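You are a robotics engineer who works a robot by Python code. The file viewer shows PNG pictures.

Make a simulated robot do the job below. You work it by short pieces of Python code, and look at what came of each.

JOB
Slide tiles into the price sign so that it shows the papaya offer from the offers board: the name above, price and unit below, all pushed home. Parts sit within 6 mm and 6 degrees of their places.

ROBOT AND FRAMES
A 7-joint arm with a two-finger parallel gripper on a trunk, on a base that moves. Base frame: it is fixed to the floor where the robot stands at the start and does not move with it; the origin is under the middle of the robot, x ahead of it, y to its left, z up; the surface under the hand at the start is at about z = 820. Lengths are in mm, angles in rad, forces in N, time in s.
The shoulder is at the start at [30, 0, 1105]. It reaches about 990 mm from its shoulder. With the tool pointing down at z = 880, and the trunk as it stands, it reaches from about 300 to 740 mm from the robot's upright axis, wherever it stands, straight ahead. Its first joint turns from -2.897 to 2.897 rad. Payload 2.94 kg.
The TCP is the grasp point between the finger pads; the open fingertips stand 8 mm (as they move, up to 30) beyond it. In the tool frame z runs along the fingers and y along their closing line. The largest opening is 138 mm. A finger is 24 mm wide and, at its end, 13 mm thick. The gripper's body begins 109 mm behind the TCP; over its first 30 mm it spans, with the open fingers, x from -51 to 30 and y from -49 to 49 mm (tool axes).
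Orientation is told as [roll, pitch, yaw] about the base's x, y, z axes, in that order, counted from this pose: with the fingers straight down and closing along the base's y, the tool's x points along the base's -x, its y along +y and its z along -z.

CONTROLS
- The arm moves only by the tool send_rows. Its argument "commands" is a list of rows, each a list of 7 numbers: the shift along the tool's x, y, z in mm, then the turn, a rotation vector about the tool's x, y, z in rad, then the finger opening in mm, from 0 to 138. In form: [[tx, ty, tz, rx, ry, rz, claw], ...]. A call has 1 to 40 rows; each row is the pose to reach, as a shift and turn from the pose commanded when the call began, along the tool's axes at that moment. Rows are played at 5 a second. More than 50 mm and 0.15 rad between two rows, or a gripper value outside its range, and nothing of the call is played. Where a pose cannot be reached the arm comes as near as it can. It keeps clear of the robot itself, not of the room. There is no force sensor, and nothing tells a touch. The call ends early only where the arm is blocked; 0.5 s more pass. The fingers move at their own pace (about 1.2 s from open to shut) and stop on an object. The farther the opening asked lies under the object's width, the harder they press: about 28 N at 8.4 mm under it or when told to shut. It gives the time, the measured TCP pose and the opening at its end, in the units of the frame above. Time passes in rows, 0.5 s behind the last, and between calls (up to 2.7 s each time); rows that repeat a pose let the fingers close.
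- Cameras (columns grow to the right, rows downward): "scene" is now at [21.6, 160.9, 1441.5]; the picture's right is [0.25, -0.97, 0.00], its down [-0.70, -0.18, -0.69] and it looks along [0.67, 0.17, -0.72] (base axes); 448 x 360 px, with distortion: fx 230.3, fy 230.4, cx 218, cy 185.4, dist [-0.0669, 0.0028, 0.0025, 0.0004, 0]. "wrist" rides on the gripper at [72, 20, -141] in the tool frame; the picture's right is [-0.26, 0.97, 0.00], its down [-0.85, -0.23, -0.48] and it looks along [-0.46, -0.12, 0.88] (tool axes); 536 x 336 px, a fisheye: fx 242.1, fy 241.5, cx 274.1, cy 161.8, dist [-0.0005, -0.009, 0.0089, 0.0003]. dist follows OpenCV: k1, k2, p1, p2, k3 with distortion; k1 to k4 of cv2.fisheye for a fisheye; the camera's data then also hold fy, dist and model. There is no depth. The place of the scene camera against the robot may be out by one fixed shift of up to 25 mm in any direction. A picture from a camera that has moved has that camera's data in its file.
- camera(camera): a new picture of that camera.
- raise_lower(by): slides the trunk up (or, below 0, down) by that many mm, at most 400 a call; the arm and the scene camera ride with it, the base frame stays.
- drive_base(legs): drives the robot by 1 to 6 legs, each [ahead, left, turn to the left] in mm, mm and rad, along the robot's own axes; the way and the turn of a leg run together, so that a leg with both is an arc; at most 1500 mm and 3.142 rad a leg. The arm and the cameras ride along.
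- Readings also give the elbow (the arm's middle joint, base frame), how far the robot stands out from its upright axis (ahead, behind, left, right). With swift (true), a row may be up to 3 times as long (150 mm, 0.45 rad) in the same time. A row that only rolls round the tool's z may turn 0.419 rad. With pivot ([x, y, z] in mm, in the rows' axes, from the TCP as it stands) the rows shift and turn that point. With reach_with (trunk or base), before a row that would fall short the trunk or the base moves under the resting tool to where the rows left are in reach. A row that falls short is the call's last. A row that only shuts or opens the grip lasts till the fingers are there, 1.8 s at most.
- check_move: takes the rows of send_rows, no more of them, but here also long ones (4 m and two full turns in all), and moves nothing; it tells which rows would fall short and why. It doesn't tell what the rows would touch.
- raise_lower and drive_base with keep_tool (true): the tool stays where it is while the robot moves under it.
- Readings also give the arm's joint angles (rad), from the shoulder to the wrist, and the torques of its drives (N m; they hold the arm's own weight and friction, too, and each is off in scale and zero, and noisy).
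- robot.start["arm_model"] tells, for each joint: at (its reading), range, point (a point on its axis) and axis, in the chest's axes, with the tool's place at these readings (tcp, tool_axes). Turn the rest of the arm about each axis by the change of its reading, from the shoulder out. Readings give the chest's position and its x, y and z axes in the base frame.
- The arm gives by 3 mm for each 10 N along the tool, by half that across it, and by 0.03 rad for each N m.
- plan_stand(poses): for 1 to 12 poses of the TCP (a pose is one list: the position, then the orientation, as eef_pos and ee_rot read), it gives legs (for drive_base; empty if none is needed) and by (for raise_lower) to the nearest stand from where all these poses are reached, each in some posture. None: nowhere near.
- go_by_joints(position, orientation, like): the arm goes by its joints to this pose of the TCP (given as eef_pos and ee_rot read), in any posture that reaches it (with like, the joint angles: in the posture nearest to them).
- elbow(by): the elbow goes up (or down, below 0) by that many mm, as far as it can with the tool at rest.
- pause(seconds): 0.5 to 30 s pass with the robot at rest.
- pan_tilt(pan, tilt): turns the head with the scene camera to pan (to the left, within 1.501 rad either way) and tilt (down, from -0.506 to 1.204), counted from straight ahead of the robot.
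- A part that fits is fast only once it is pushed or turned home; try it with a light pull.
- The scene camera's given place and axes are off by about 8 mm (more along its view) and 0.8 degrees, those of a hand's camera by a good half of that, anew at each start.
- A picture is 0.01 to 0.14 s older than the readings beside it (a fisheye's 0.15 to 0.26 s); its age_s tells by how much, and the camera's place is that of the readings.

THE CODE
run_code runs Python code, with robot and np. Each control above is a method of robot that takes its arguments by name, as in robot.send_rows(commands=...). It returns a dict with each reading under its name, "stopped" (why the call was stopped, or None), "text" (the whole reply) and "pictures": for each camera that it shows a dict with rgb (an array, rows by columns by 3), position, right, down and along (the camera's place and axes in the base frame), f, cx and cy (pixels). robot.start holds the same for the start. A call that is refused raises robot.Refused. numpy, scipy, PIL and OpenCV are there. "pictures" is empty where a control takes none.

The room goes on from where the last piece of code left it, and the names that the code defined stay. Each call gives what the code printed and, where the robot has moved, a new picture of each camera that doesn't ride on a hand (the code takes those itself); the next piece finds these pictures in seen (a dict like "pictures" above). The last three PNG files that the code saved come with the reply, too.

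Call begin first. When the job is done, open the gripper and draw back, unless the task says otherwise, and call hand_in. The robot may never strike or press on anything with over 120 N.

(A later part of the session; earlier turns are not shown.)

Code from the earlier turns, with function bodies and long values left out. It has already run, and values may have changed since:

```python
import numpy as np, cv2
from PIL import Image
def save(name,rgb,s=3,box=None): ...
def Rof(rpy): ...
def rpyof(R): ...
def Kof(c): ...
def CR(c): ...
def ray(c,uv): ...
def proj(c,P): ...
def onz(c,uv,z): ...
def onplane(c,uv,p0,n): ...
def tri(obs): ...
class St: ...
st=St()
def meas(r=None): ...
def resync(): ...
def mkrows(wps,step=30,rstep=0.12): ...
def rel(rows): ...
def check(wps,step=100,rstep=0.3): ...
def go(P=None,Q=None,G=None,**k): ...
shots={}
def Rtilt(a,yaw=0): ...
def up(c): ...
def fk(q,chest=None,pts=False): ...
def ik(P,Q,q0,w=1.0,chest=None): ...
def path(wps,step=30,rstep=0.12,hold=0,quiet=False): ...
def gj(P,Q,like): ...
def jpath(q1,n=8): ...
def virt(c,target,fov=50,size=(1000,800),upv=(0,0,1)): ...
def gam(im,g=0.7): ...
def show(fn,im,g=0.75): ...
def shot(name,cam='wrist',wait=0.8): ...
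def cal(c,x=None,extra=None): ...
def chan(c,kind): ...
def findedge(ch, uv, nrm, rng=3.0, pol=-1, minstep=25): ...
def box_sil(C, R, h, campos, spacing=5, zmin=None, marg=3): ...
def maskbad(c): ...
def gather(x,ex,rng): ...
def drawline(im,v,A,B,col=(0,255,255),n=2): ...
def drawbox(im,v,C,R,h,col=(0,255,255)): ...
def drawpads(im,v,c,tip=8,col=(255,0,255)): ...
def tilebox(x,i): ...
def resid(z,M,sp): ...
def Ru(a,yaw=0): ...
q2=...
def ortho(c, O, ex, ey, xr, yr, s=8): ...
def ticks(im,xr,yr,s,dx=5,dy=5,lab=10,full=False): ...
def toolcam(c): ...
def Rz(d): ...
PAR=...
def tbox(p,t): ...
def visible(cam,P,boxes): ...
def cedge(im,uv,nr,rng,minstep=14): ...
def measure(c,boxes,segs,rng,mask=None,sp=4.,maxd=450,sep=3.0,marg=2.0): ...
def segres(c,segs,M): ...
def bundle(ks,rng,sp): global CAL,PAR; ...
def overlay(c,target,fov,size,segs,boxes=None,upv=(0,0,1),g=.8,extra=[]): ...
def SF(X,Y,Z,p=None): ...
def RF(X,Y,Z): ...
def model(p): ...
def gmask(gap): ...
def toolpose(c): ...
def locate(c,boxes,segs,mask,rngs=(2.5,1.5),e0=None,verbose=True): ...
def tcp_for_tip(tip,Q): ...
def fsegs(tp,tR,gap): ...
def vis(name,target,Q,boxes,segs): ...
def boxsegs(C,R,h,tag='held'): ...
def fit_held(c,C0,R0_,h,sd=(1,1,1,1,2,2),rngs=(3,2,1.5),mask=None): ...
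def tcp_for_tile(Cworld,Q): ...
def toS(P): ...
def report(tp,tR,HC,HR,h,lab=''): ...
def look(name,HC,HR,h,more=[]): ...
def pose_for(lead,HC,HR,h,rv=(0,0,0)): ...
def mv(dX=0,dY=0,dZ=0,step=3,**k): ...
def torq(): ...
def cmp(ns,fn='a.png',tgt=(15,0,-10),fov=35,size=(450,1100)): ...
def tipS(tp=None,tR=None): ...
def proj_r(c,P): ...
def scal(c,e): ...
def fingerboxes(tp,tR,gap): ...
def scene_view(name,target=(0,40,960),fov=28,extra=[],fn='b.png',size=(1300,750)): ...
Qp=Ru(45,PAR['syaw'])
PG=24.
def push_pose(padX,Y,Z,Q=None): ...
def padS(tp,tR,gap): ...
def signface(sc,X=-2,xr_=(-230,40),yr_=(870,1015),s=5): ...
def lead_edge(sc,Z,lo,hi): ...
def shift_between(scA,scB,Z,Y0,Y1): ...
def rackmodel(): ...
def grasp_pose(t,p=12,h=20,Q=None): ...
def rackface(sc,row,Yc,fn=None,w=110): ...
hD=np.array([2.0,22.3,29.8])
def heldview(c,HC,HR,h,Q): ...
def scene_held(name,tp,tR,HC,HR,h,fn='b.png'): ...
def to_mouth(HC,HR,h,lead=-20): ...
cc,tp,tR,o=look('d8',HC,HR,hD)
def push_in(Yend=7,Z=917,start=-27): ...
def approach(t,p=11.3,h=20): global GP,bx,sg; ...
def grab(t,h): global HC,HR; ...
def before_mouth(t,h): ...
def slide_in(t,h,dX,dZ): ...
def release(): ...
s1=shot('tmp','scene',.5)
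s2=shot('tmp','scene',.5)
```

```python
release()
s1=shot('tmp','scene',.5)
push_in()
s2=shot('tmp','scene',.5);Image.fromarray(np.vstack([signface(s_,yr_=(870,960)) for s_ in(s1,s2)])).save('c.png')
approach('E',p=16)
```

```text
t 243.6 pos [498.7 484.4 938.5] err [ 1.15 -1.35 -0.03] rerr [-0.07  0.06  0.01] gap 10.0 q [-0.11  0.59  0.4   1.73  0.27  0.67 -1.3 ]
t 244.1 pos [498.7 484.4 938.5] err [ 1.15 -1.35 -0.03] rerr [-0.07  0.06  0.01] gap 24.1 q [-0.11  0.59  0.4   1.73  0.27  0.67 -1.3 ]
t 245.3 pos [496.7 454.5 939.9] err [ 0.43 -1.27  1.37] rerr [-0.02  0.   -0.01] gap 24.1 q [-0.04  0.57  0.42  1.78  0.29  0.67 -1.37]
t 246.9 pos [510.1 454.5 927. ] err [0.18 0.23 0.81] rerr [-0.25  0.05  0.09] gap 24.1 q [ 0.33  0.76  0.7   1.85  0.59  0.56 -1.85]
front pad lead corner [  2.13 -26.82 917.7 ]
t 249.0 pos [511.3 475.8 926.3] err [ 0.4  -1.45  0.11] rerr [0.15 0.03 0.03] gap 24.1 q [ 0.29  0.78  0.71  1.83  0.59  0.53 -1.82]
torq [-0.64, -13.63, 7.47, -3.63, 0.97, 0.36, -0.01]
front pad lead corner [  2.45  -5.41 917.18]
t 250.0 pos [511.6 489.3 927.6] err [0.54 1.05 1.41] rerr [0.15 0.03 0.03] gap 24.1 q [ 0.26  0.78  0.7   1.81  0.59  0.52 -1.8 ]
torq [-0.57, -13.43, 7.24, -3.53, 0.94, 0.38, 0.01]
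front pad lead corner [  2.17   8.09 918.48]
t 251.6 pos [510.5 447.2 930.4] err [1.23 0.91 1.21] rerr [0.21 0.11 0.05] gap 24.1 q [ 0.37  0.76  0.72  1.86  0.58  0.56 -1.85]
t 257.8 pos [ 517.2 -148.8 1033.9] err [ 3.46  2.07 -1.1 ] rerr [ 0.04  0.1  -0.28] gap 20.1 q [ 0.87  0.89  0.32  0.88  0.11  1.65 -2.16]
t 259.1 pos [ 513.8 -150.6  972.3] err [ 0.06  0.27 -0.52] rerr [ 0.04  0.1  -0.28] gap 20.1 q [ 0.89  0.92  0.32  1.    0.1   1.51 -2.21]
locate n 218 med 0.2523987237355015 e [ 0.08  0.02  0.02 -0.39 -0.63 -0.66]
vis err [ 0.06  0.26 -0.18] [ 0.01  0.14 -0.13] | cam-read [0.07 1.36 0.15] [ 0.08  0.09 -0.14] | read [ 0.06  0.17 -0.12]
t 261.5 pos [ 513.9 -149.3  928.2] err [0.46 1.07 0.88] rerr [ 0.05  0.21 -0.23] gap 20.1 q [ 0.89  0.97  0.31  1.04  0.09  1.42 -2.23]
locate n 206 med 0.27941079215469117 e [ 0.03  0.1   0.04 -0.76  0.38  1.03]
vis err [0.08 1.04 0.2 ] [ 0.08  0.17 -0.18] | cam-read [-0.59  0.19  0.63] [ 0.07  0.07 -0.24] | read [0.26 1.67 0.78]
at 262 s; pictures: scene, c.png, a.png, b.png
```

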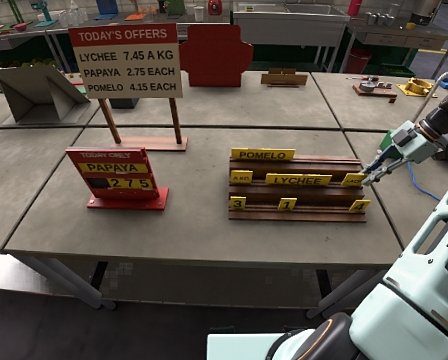

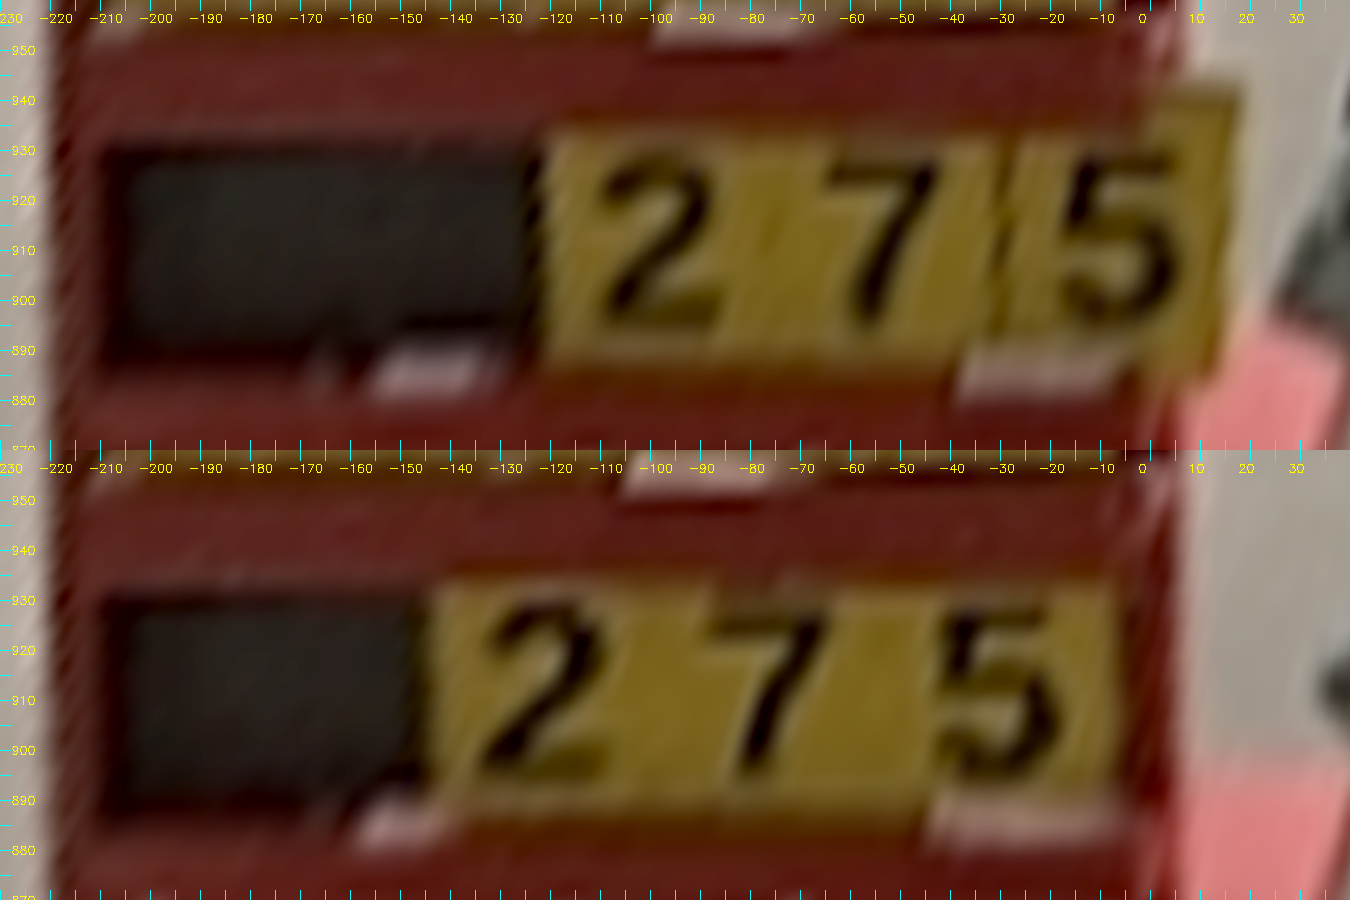

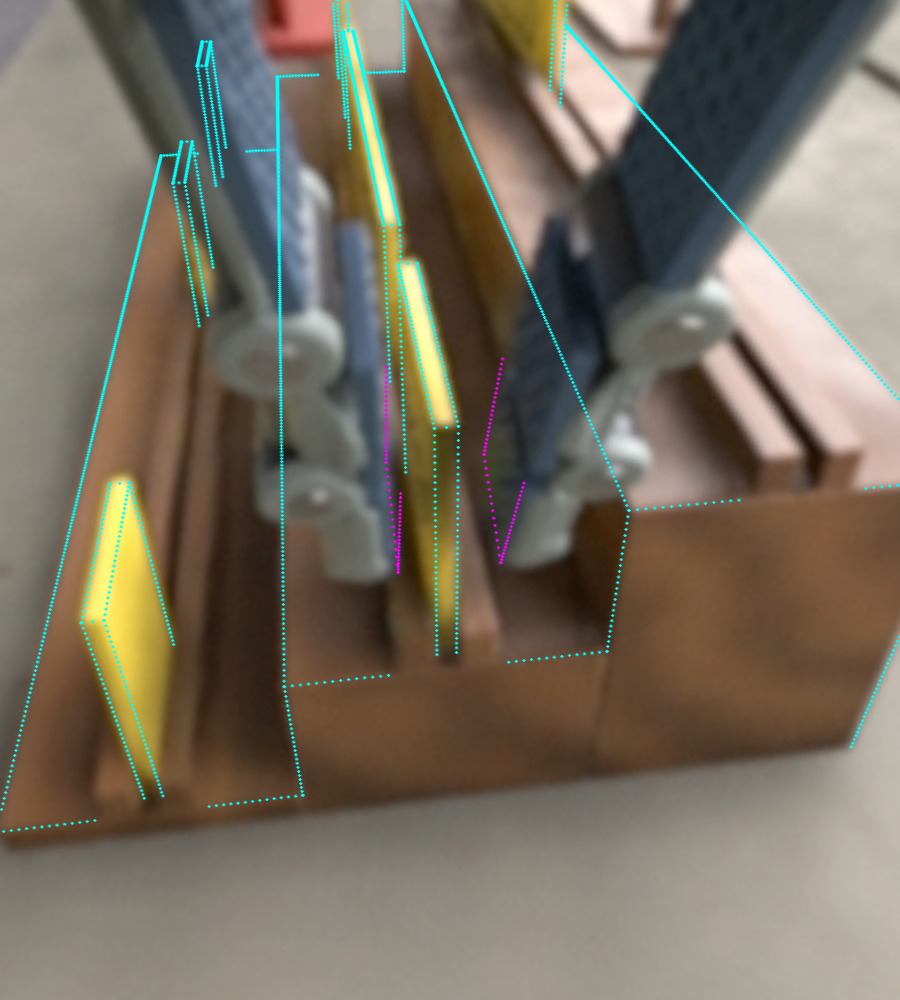

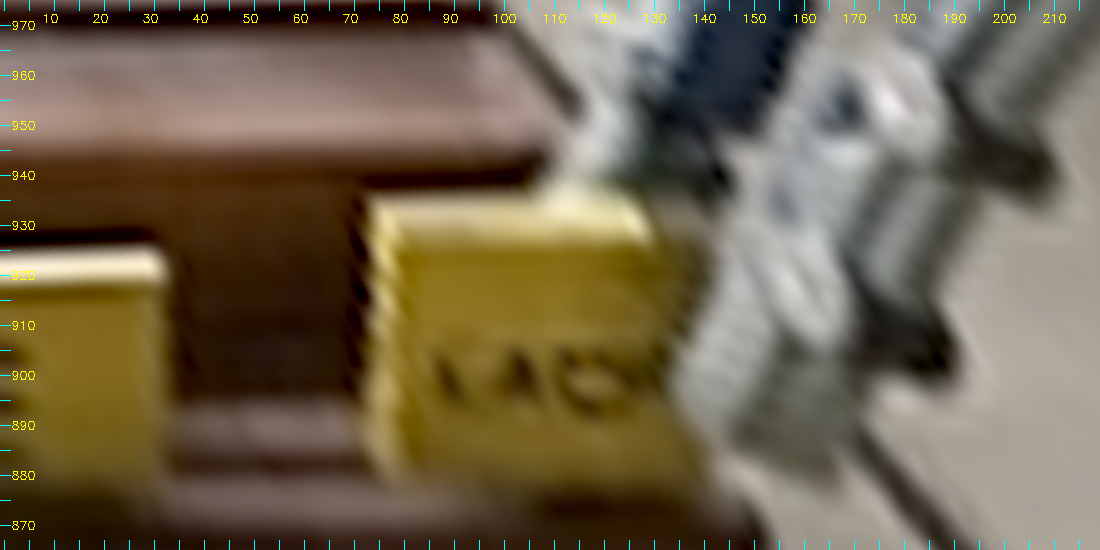

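```python
hE=np.array([2.0,32.5,29.8]);grab('E',hE);before_mouth('E',hE)
```

```text
t 262.8 pos [ 514.  -149.2  928.6] err [0.56 1.17 1.28] rerr [ 0.04  0.1  -0.28] gap 11.3 q [ 0.89  0.97  0.31  1.05  0.09  1.42 -2.23]
t 264.0 pos [ 514.  -149.2  928.5] err [0.56 1.17 1.18] rerr [ 0.04  0.1  -0.28] gap 4.1 q [ 0.89  0.97  0.31  1.05  0.09  1.42 -2.23]
locate n 185 med 0.3174411988592631 e [-0.04  0.01  0.2  -0.51  0.42  1.03]
vis err [0.16 1.16 0.27] [ 0.13  0.23 -0.35] | cam-read [-0.59  0.18  0.51] [ 0.06  0.07 -0.24] | read [0.26 1.67 0.68]
HC [-21.51  -0.04  41.11]
t 266.5 pos [ 514.4 -149.6  946.1] err [0.96 0.77 0.78] rerr [ 0.04  0.1  -0.28] gap 4.1 q [ 0.89  0.95  0.32  1.03  0.1   1.45 -2.22]
t 267.8 pos [ 513.6 -149.2 1007.7] err [0.16 1.17 2.38] rerr [ 0.04  0.1  -0.28] gap 4.1 q [ 0.88  0.9   0.33  0.95  0.1   1.58 -2.18]
gap 4.1
t 274.2 pos [494.5 390.3 940.1] err [ 1.09  1.59 -0.06] rerr [0.04 0.1  0.04] gap 4.1 q [ 0.19  0.55  0.53  1.86  0.24  0.68 -1.45]
t 275.3 pos [495.9 418.9 940.8] err [1.22 0.22 0.64] rerr [-0.01  0.1   0.1 ] gap 4.1 q [ 0.12  0.56  0.53  1.83  0.23  0.67 -1.38]
t 276.4 pos [496.3 432.3 939.9] err [ 1.12 -0.37  0.54] rerr [-0.01  0.1   0.1 ] gap 4.1 q [ 0.09  0.57  0.52  1.81  0.22  0.67 -1.35]
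torq [-0.62, -13.48, 3.78, -4.59, 0.57, -0.1, 0.03]
locate n 22 med 0.20429065687678657 e [ 0.04 -0.1   0.03 -0.43 -2.1   1.03]
read lead centre XYZ [  1.24  -6.25 911.82] rot [0.15 0.1  0.04] tail [  1.28 -71.25 911.65]
cam  lead centre XYZ [ -0.37  -5.87 913.36] rot [0.16 0.2  0.15] tail [ -0.2  -70.87 913.17]
vis  lead centre XYZ [  0.07  -6.51 910.83] rot [0.11 0.18 0.06] tail [  0.14 -71.51 910.7 ]
at 277 s; pictures: scene, c.png, a.png, b.png
```

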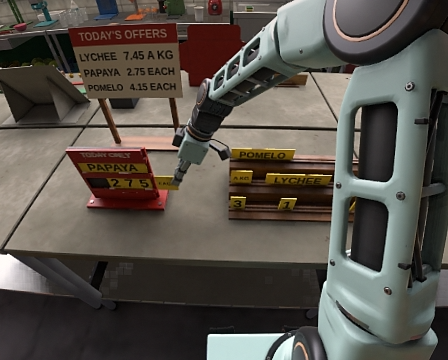

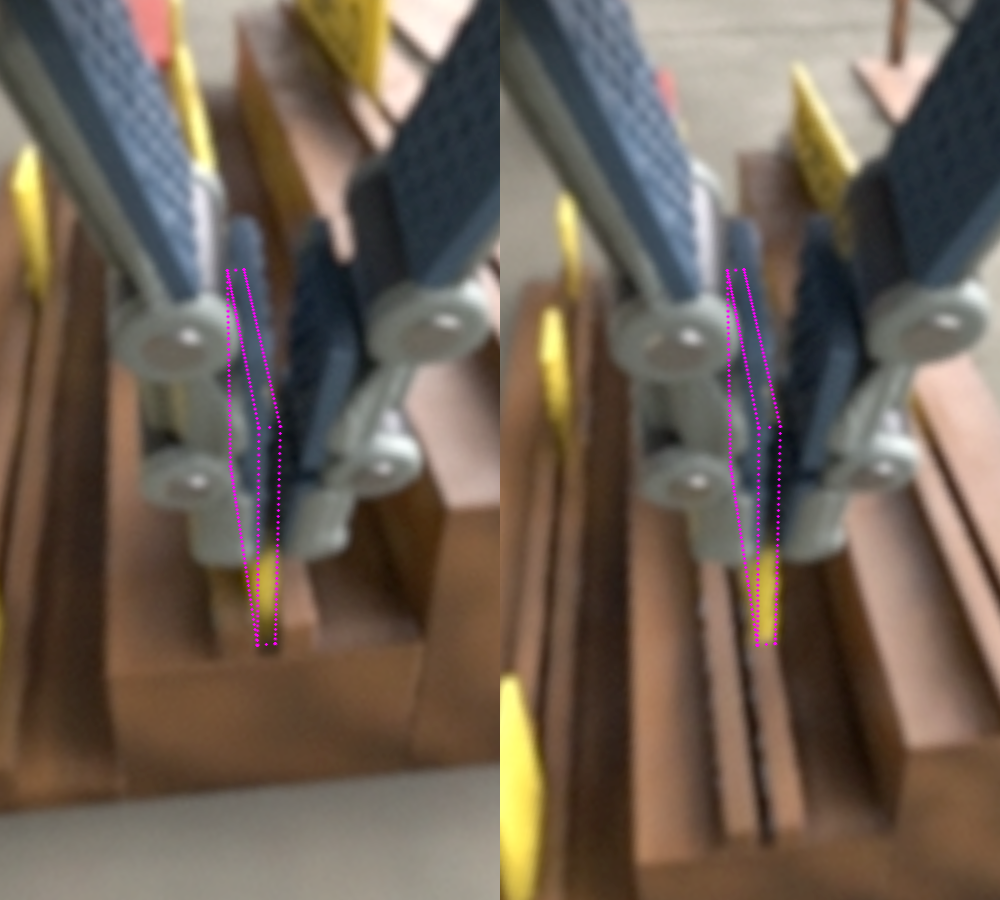

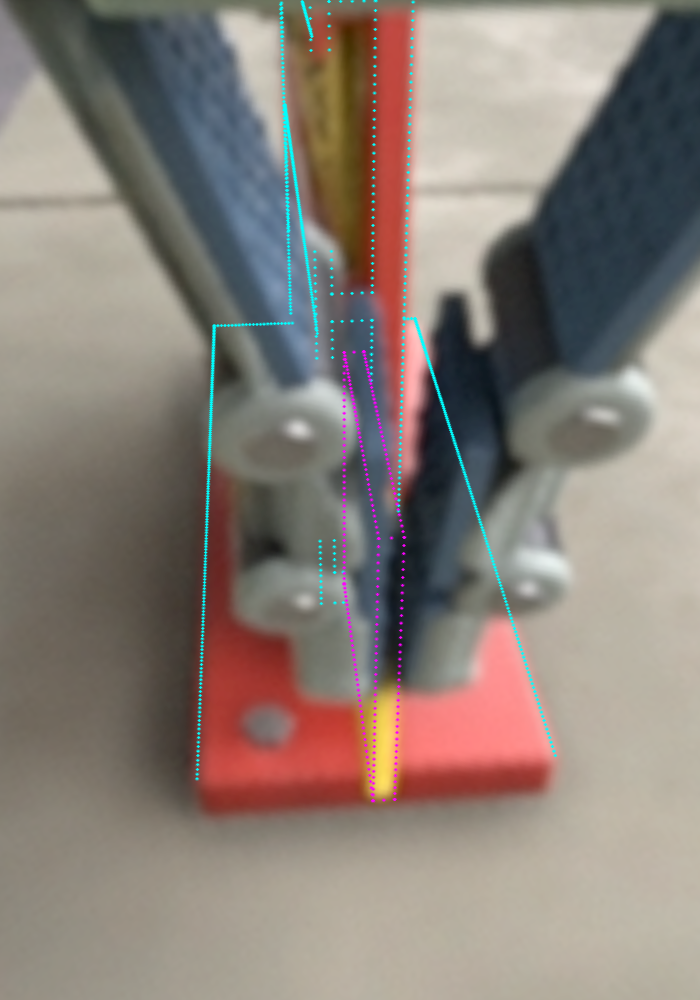

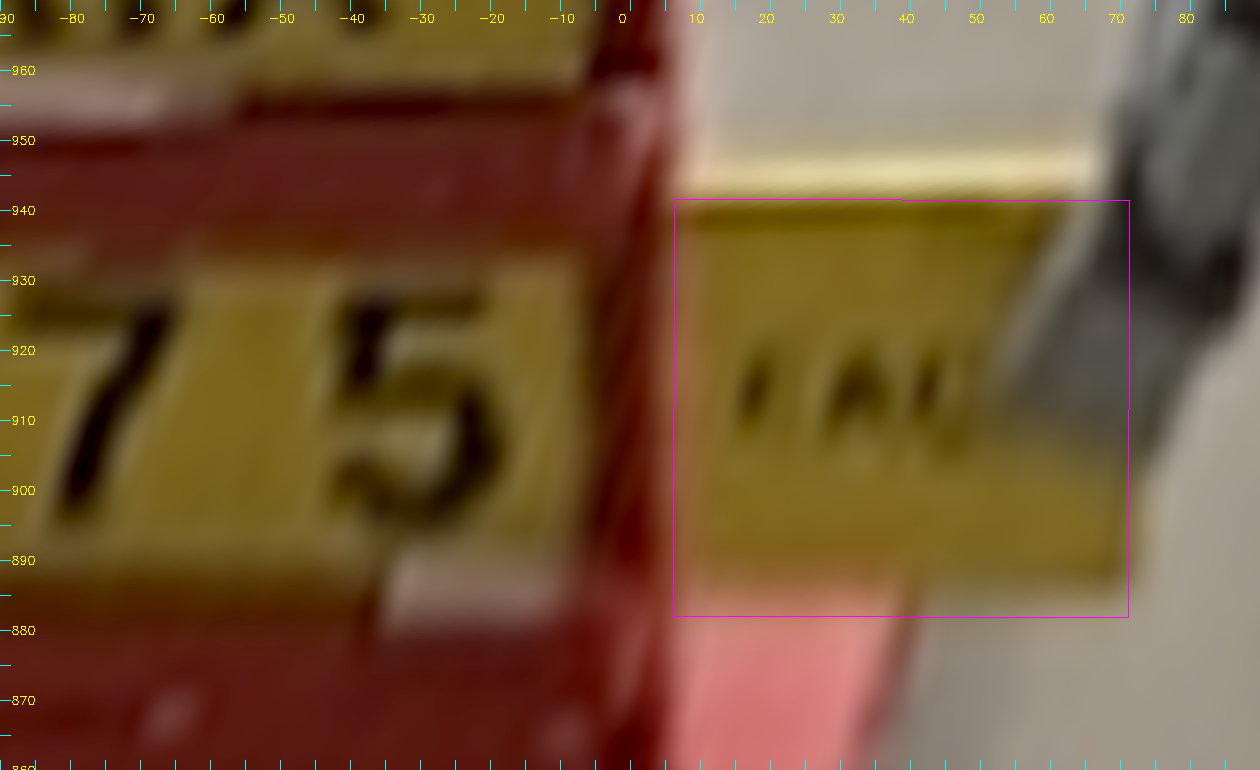

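```python
slide_in('E',hE,0.,-.7)
Image.fromarray(signface(shots['Es2'])).save('c.png')
```

```text
t 278.3 pos [497.1 439.9 938.2] err [ 1.64  0.73 -0.46] rerr [0.16 0.1  0.04] gap 4.1 q [ 0.07  0.58  0.52  1.8   0.21  0.66 -1.34]
torq [-0.21, -12.96, 4.23, -4.49, 0.67, -0.27, -0.06]
t 279.2 pos [497.2 444.7 939.9] err [ 1.49 -0.46  1.24] rerr [0.16 0.1  0.04] gap 4.1 q [ 0.06  0.58  0.52  1.8   0.21  0.66 -1.32]
torq [-0.7, -13.14, 3.8, -4.54, 0.51, -0.22, 0.03]
rem 40.626060004200575
t 280.5 pos [495.9 454.3 938.6] err [-0.25 -1.01 -0.06] rerr [0.16 0.1  0.04] gap 4.1 q [ 0.03  0.59  0.51  1.78  0.2   0.66 -1.3 ]
torq [-0.82, -13.88, 4.19, -4.29, 0.63, -0.41, 0.03]
t 281.8 pos [498.9 465.5 939.3] err [2.32 0.04 0.64] rerr [0.16 0.1  0.04] gap 4.1 q [ 0.    0.6   0.5   1.76  0.2   0.66 -1.28]
torq [-0.93, -13.38, 4.0, -4.81, 0.48, -0.25, 0.07]
t 282.8 pos [497.6 475.4 939.1] err [ 0.59 -0.2   0.44] rerr [0.16 0.1  0.04] gap 4.1 q [-0.02  0.61  0.5   1.75  0.19  0.66 -1.26]
torq [-0.67, -13.79, 3.85, -4.9, 0.51, -0.4, 0.05]
t 283.9 pos [497.8 485.6 939.1] err [ 0.35 -0.15  0.44] rerr [-0.07  0.11  0.04] gap 4.1 q [-0.05  0.61  0.49  1.73  0.18  0.66 -1.23]
torq [-0.21, -14.39, 4.64, -4.55, 0.78, -0.5, -0.06]
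locate n 63 med 0.13895460659918923 e [ 0.02 -0.04  0.07  0.27 -0.45  2.63]
read lead centre XYZ [  0.34  47.04 910.95] rot [0.1  0.16 0.12] tail [  0.48 -17.96 910.84]
cam  lead centre XYZ [  0.74  47.16 911.42] rot [0.15 0.12 0.13] tail [  0.89 -17.84 911.25]
vis  lead centre XYZ [  0.88  48.98 909.43] rot [0.13 0.15 0.05] tail [  0.94 -16.02 909.29]
tip upper/lead corner [  0.47  -0.91 921.45] lower corner [  0.49 -22.64 911.27]
at 285 s; pictures: scene, b.png, c.png
```

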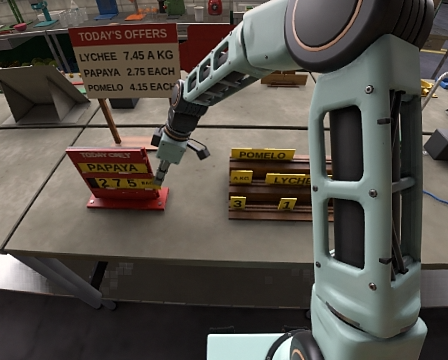

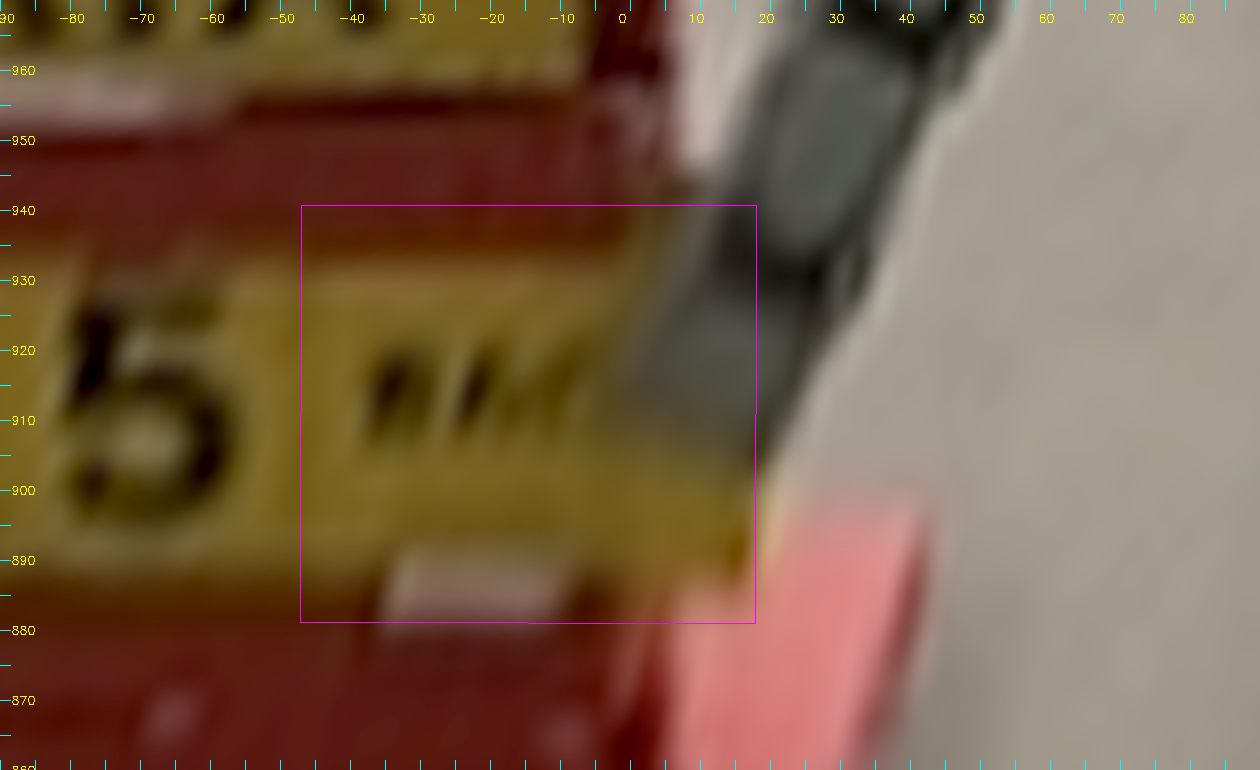

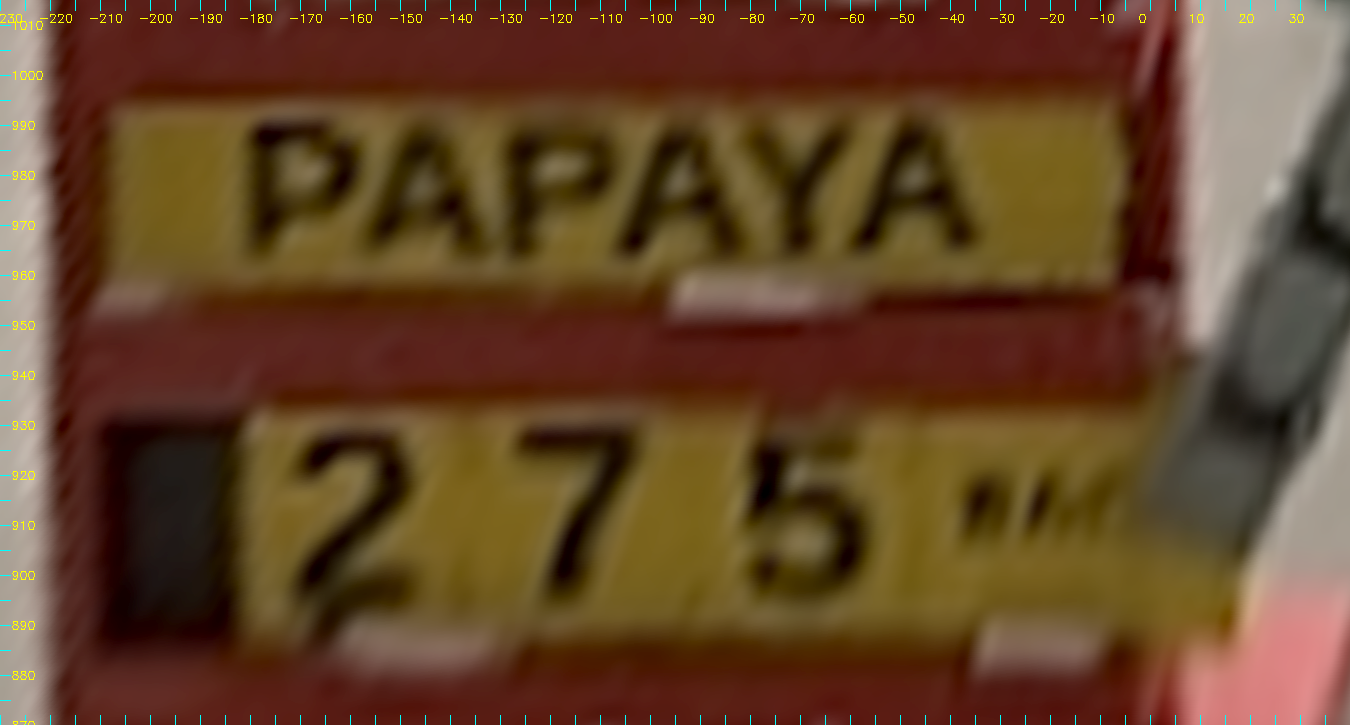

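```python
release()
go(push_pose(2.0,-30,913),Qp,PG,step=8);padS(*meas(),24.)
go(push_pose(1.8,-4,913),step=3);torq();padS(*meas(),24.)
prev=shot('tmp','scene',.5);ims=[]
for Y in(4,8,11):
    go(push_pose(1.6,Y,913),step=2.5);torq();padS(*meas(),24.)
    sc=shot('tmp','scene',.5);print('lead',lead_edge(sc,912,190,220),'moved',shift_between(prev,sc,912,60,195));prev=sc;ims.append(signface(sc,yr_=(875,950)))
Image.fromarray(np.vstack(ims)).save('a.png')
```

```text
t 285.3 pos [497.8 485.3 939.2] err [ 0.35 -0.45  0.54] rerr [0.1  0.15 0.12] gap 10.1 q [-0.04  0.61  0.49  1.73  0.18  0.66 -1.23]
t 286.1 pos [497.8 485.4 939.3] err [ 0.35 -0.35  0.64] rerr [0.1  0.15 0.12] gap 23.9 q [-0.04  0.61  0.49  1.73  0.18  0.66 -1.23]
t 287.2 pos [497.  456.8 940.1] err [0.83 1.02 1.44] rerr [0.1  0.15 0.12] gap 23.9 q [ 0.03  0.59  0.51  1.78  0.2   0.66 -1.3 ]
t 288.4 pos [510.7 451.6 924.2] err [0.91 0.33 2.01] rerr [ 0.09 -0.04 -0.05] gap 23.9 q [ 0.43  0.82  0.82  1.85  0.42  0.51 -1.73]
front pad lead corner [  2.93 -29.61 915.04]
t 290.4 pos [512.  476.  923.6] err [ 1.3  -1.26  1.41] rerr [ 0.09 -0.04 -0.05] gap 23.9 q [ 0.36  0.83  0.81  1.83  0.42  0.48 -1.69]
torq [-0.44, -12.98, 7.78, -3.45, 0.77, 0.12, 0.0]
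front pad lead corner [  3.19  -5.18 914.44]
t 292.2 pos [511.5 484.9 922.6] err [ 0.66 -0.36  0.41] rerr [0.09 0.04 0.03] gap 23.9 q [ 0.33  0.82  0.79  1.83  0.46  0.48 -1.71]
torq [-0.38, -13.7, 7.63, -3.6, 0.81, 0.27, 0.03]
front pad lead corner [  2.26   3.68 913.46]
lead 205.75 moved 8.0
t 293.3 pos [511.6 488.  923.5] err [ 0.59 -1.26  1.31] rerr [ 0.03 -0.04 -0.11] gap 23.9 q [ 0.32  0.82  0.79  1.82  0.46  0.48 -1.7 ]
torq [-2.14, -13.65, 9.12, -3.74, 1.1, 0.45, 0.1]
front pad lead corner [  2.3    6.8  914.31]
lead 206.5 moved 2.0
t 294.4 pos [512.6 487.8 923. ] err [ 1.47 -4.45  0.81] rerr [-0.19  0.05 -0.03] gap 23.9 q [ 0.31  0.82  0.79  1.81  0.46  0.48 -1.7 ]
torq [-3.41, -13.14, 11.12, -3.99, 1.69, 0.29, 0.14]
front pad lead corner [  3.26   6.59 913.73]
lead 206.75 moved 0.25
at 295 s; pictures: scene, a.png
```

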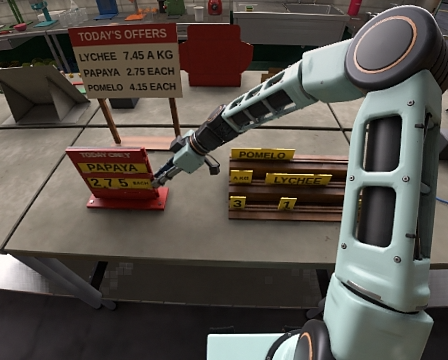

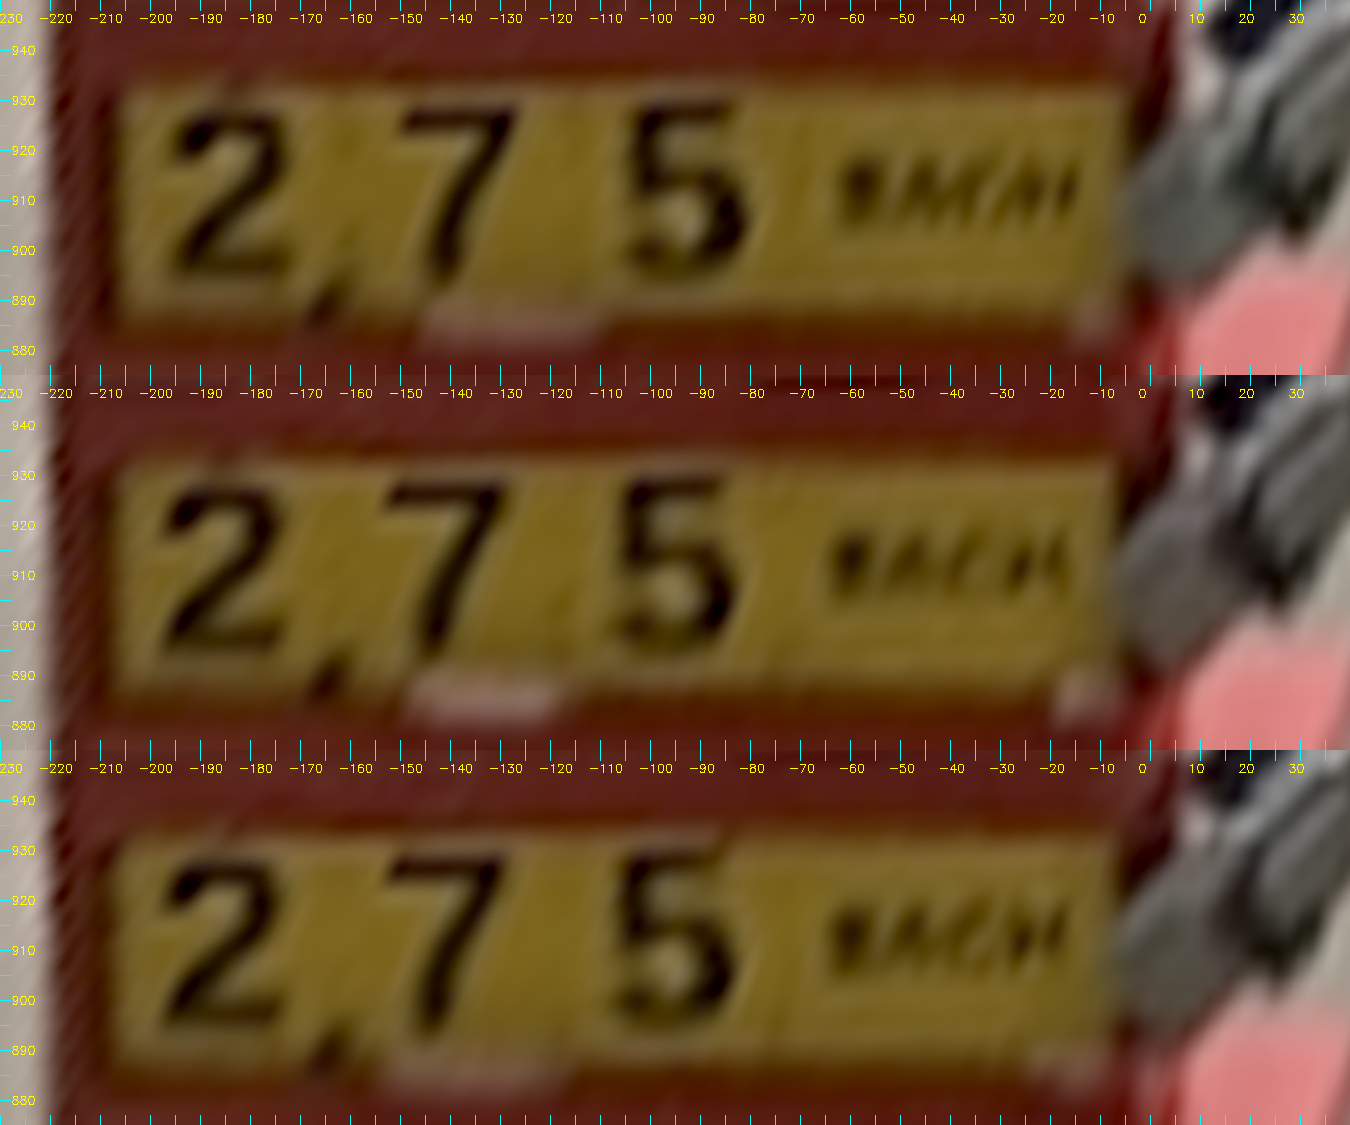

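```python
go(push_pose(1.6,-6,913),step=4);go(push_pose(1.6,-45,925),step=10)
sc=shot('done1','scene',.5);print('moved',shift_between(prev,sc,912,60,195));Image.fromarray(signface(sc)).save('a.png')
path([([490,410,1040],Ru(35,-2),None),([440,300,1170],Ru(15,0),138.)])
print(st.r['text'])
Q=Rof([0,-0.3,0]);q,e=ik(np.array([430,200,1170]),Q,[-0.1,0.1,0,1.8,0,1.0,0]);print(q,e);jpath(q)
```

```text
t 296.2 pos [510.6 475.6 922.9] err [0.19 0.33 0.71] rerr [ 0.15 -0.05 -0.05] gap 23.9 q [ 0.36  0.82  0.8   1.84  0.45  0.49 -1.72]
t 297.6 pos [508.8 435.  933.4] err [ 0.05 -1.3  -0.79] rerr [ 0.15 -0.05 -0.05] gap 23.9 q [ 0.46  0.79  0.82  1.87  0.45  0.55 -1.76]
moved -0.5
t 300.7 pos [ 439.9  299.1 1172.3] err [-0.1 -0.9  2.3] rerr [ 0.18 -0.11 -0.19] gap 138.0 q [ 0.5   0.1   0.7   1.66  0.2   1.35 -1.41]
time_s: 300.7
eef_pos: [439.9, 299.1, 1172.3]
ee_rot: [-0.002, -0.265, 1.568]
finger_gap: 138.0
joint angles: [0.497, 0.103, 0.702, 1.662, 0.199, 1.349, -1.41]
joint torques: [-0.94, -7.17, 1.47, -5.69, 0.44, 0.05, 0.04]
elbow: [94.6, 157.6, 1458.6]
joints allow a turn about the tool's z of: [4.363, -1.571]
trunk travel left (down, up): [-325.0, 129.0]
robot x, y, heading: [4.0, 167.0, -0.0]
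stands out: [533.0, 283.0, 283.0, 283.0]
chest position: [0.2, 167.8, 1104.7]
chest axes: [[1.0, -0.0014, 0.0], [0.0014, 1.0, 0.0], [0.0, 0.0, 1.0]]
head pan, tilt: [0.0, 0.848]
[-0.08 -0.17  0.01  1.94 -0.03  1.07  0.11] 0.0016092679510778477
0.0 tcp [ 439.86  300.88 1172.22] z [ 0.    0.26 -0.96] elbow [  96.03  157.09 1460.07] wrist [ 439.29  229.26 1434.62]
0.14 tcp [ 439.83  288.08 1166.03] z [ 0.04  0.21 -0.98] elbow [  84.54  165.02 1462.16] wrist [ 428.49  231.87 1431.92]
0.29 tcp [ 439.35  274.27 1162.8 ] z [ 0.08  0.16 -0.98] elbow [  71.89  170.89 1463.85] wrist [ 416.61  232.02 1430.53]
0.43 tcp [ 438.41  259.79 1161.99] z [ 0.13  0.11 -0.99] elbow [  58.35  174.55 1465.11] wrist [ 403.9   229.83 1430.12]
0.57 tcp [ 436.99  244.91 1162.98] z [ 0.17  0.07 -0.98] elbow [  44.23  175.93 1465.91] wrist [ 390.59  225.41 1430.28]
0.71 tcp [ 435.08  229.85 1165.1 ] z [ 0.21  0.04 -0.98] elbow [  29.81  174.94 1466.21] wrist [ 376.92  218.86 1430.58]
0.86 tcp [ 432.73  214.82 1167.67] z [ 0.26  0.02 -0.97] elbow [  15.43  171.56 1465.96] wrist [ 363.18  210.33 1430.59]
1.0 tcp [ 430.  200. 1170.] z [ 0.3   0.   -0.96] elbow [   1.41  165.81 1465.12] wrist [ 349.65  200.   1429.86]
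at 301 s; pictures: scene, a.png
```

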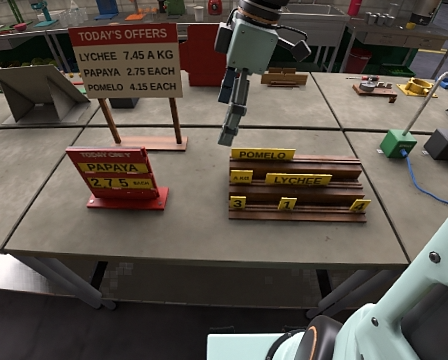

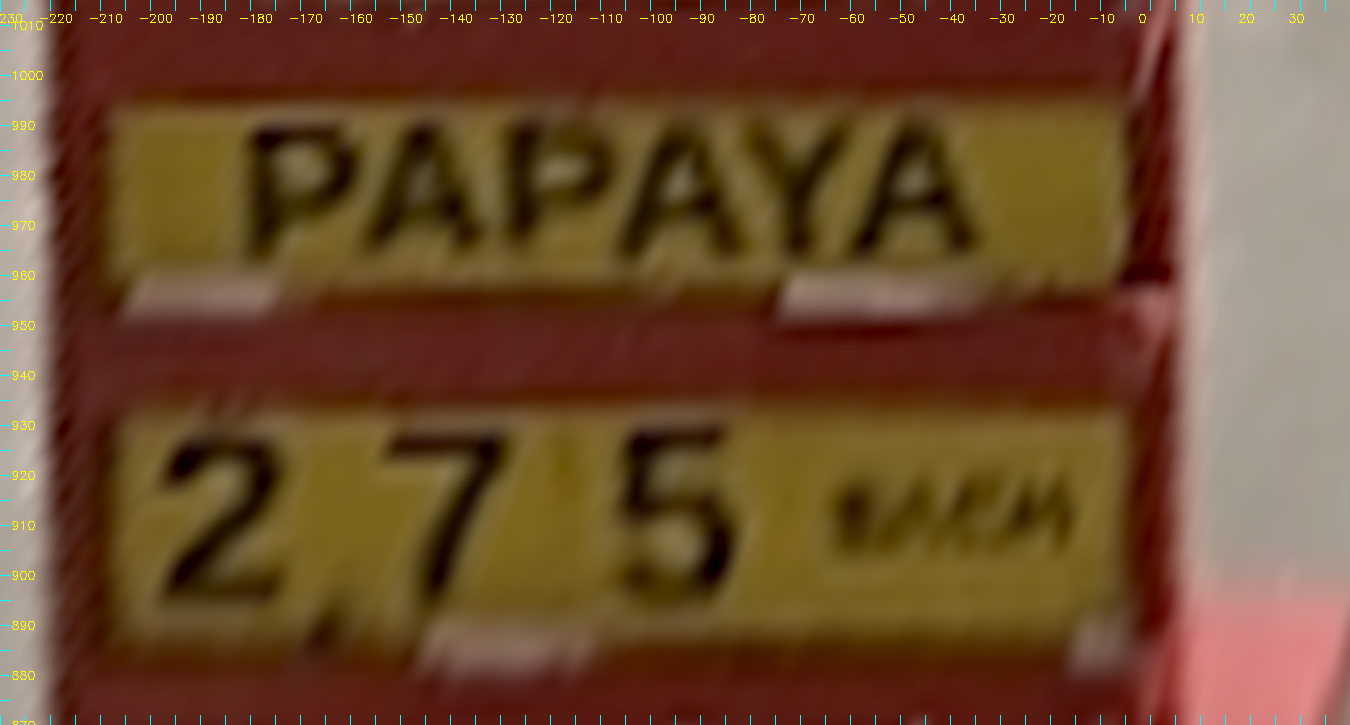

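```python
gj([430,200,1170],Q,q)
o=robot.drive_base(legs=[[0,400,0]]); st.r=o; resync(); print(o['stopped'],o['eef_pos'],o['robot x, y, heading'])
Q2=Rof([0,-0.5,0]);P2=np.array([430,st.p[1],950])
q2,e=ik(P2,Q2,st.r['joint angles']);print(q2,e)
o=check([(P2,Q2,None)])
```

```text
Traceback (most recent call last):
  File "code73", line 2, in <module>
    gj([430,200,1170],Q,q)
    ~~^^^^^^^^^^^^^^^^^^^^
  File "code7", line 33, in gj
    o=robot.go_by_joints(position=list(map(float,P)),orientation=list(map(float,rpyof(Q))),like=list(map(float,like))); st.r=o
Refused: it found no way there; nothing moved
at 301 s; pictures: scene
```

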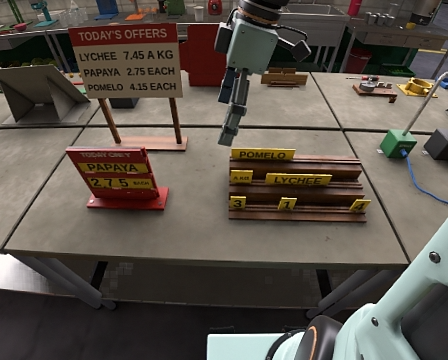

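```python
o=robot.drive_base(legs=[[0,330,0]]); st.r=o; resync(); print(o['stopped'],o['eef_pos'],o['robot x, y, heading'])
Q2=Rof([0,-0.4,0.1])
W=[([420,610,1100],Rof([0,-0.15,0.7]),None),([420,600,1020],Q2,None),([425,600,950],Q2,None)]
o=check(W)
qq=np.array(st.r['joint angles'])
for P_,Q_,_ in W:
    qq,e=ik(np.array(P_),Q_,qq);print(qq,e,fk(qq,pts=True)[2][[3,5]])
```

```text
None [440.6, 621.3, 1171.9] [-0.4, 490.5, -0.006]
every row is in reach
[ 0.48 -0.01  0.73  1.95  0.08  1.07 -0.48] 0.0066488804941156185 [[  60.77  500.01 1463.66]
 [ 388.93  583.82 1368.95]]
[ 0.61 -0.12  0.89  2.33  0.03  0.5   0.18] 0.01146112950578127 [[  27.88  524.27 1463.46]
 [ 314.63  589.42 1270.55]]
[ 0.31  0.12  0.67  2.4  -0.58  0.3   0.76] 0.0258750090919006 [[ 101.9   489.25 1457.93]
 [ 319.64  589.41 1200.56]]
at 304 s; pictures: scene
```

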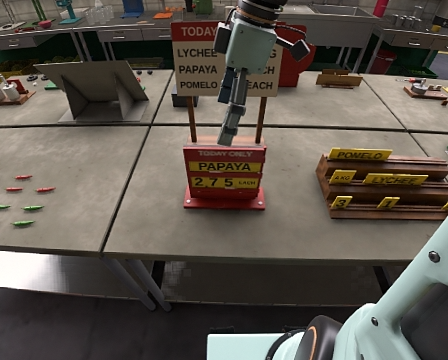

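```python
Q2=Rof([0,-0.25,0.15])
W=[([420,610,1100],Rof([0,-0.15,0.7]),None),([415,600,1040],Q2,None),([420,600,960],Q2,None)]
o=check(W)
path(W,step=20,rstep=.09)
c=shot('fin1',wait=1.0);cc=cal(c)
xr_=(-235,20);yr_=(870,1015)
Image.fromarray(ticks(gam(ortho(cc,SF(-2,0,0),-Rz(PAR['syaw'])[:,1],(0,0,1),xr_,yr_,5.5),.75),xr_,yr_,5.5)).save('a.png')
save('b.png',up(c),2)
```

```text
every row is in reach
t 310.7 pos [419.6 599.6 960.4] err [-0.4 -0.4  0.4] rerr [-0.12  0.04  0.09] gap 138.0 q [ 0.74  0.26  1.14  2.28 -0.54  0.57  0.64]
at 312 s; pictures: scene, a.png, b.png
```

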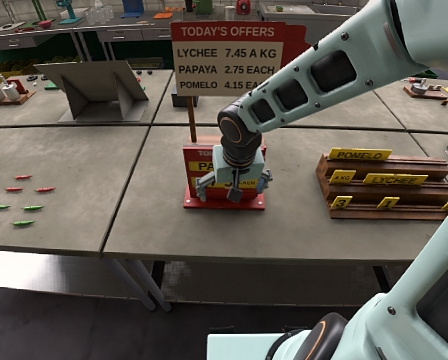

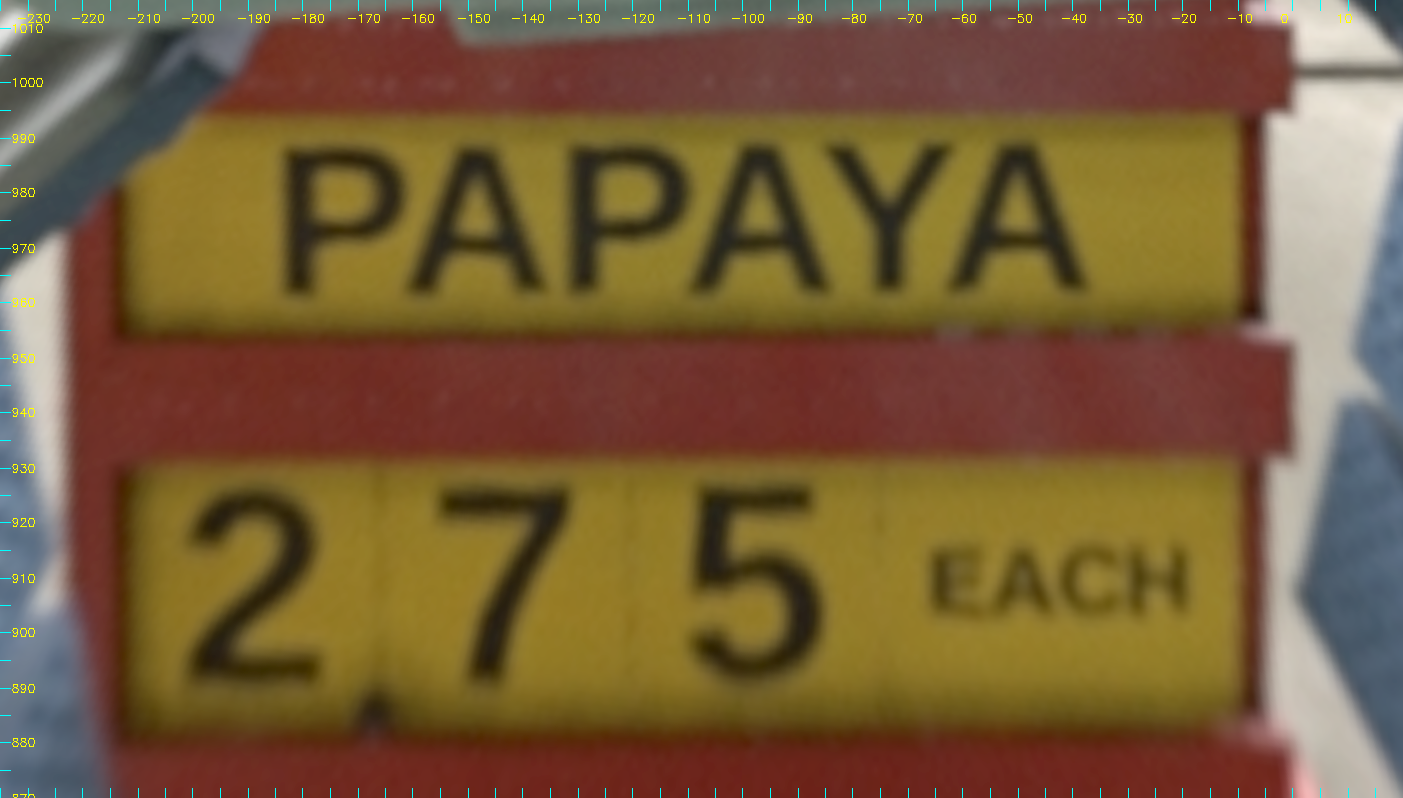

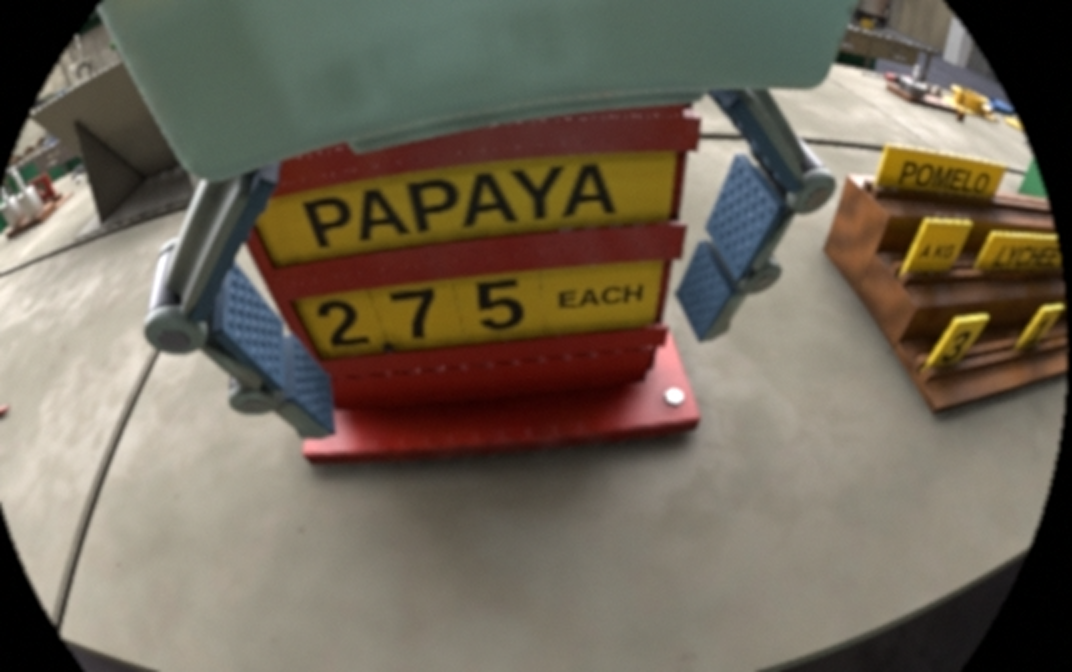

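```python
W=[([415,590,1040],None,None),([430,480,1130],Rof([0,-0.1,0.5]),None),([430,380,1180],Rof([0,0,0.5]),None)]
o=check(W)
path(W,step=20,rstep=.09)
sc=shot('final','scene',2.0)
save('a.png',sc['rgb'],3)
```

```text
every row is in reach
t 315.9 pos [ 430.8  379.2 1180.7] err [ 0.8 -0.8  0.7] rerr [ 0.18 -0.1   0.29] gap 138.0 q [ 1.45  0.48  1.64  1.61 -0.48  1.56 -0.31]
at 318 s; pictures: scene, a.png
```

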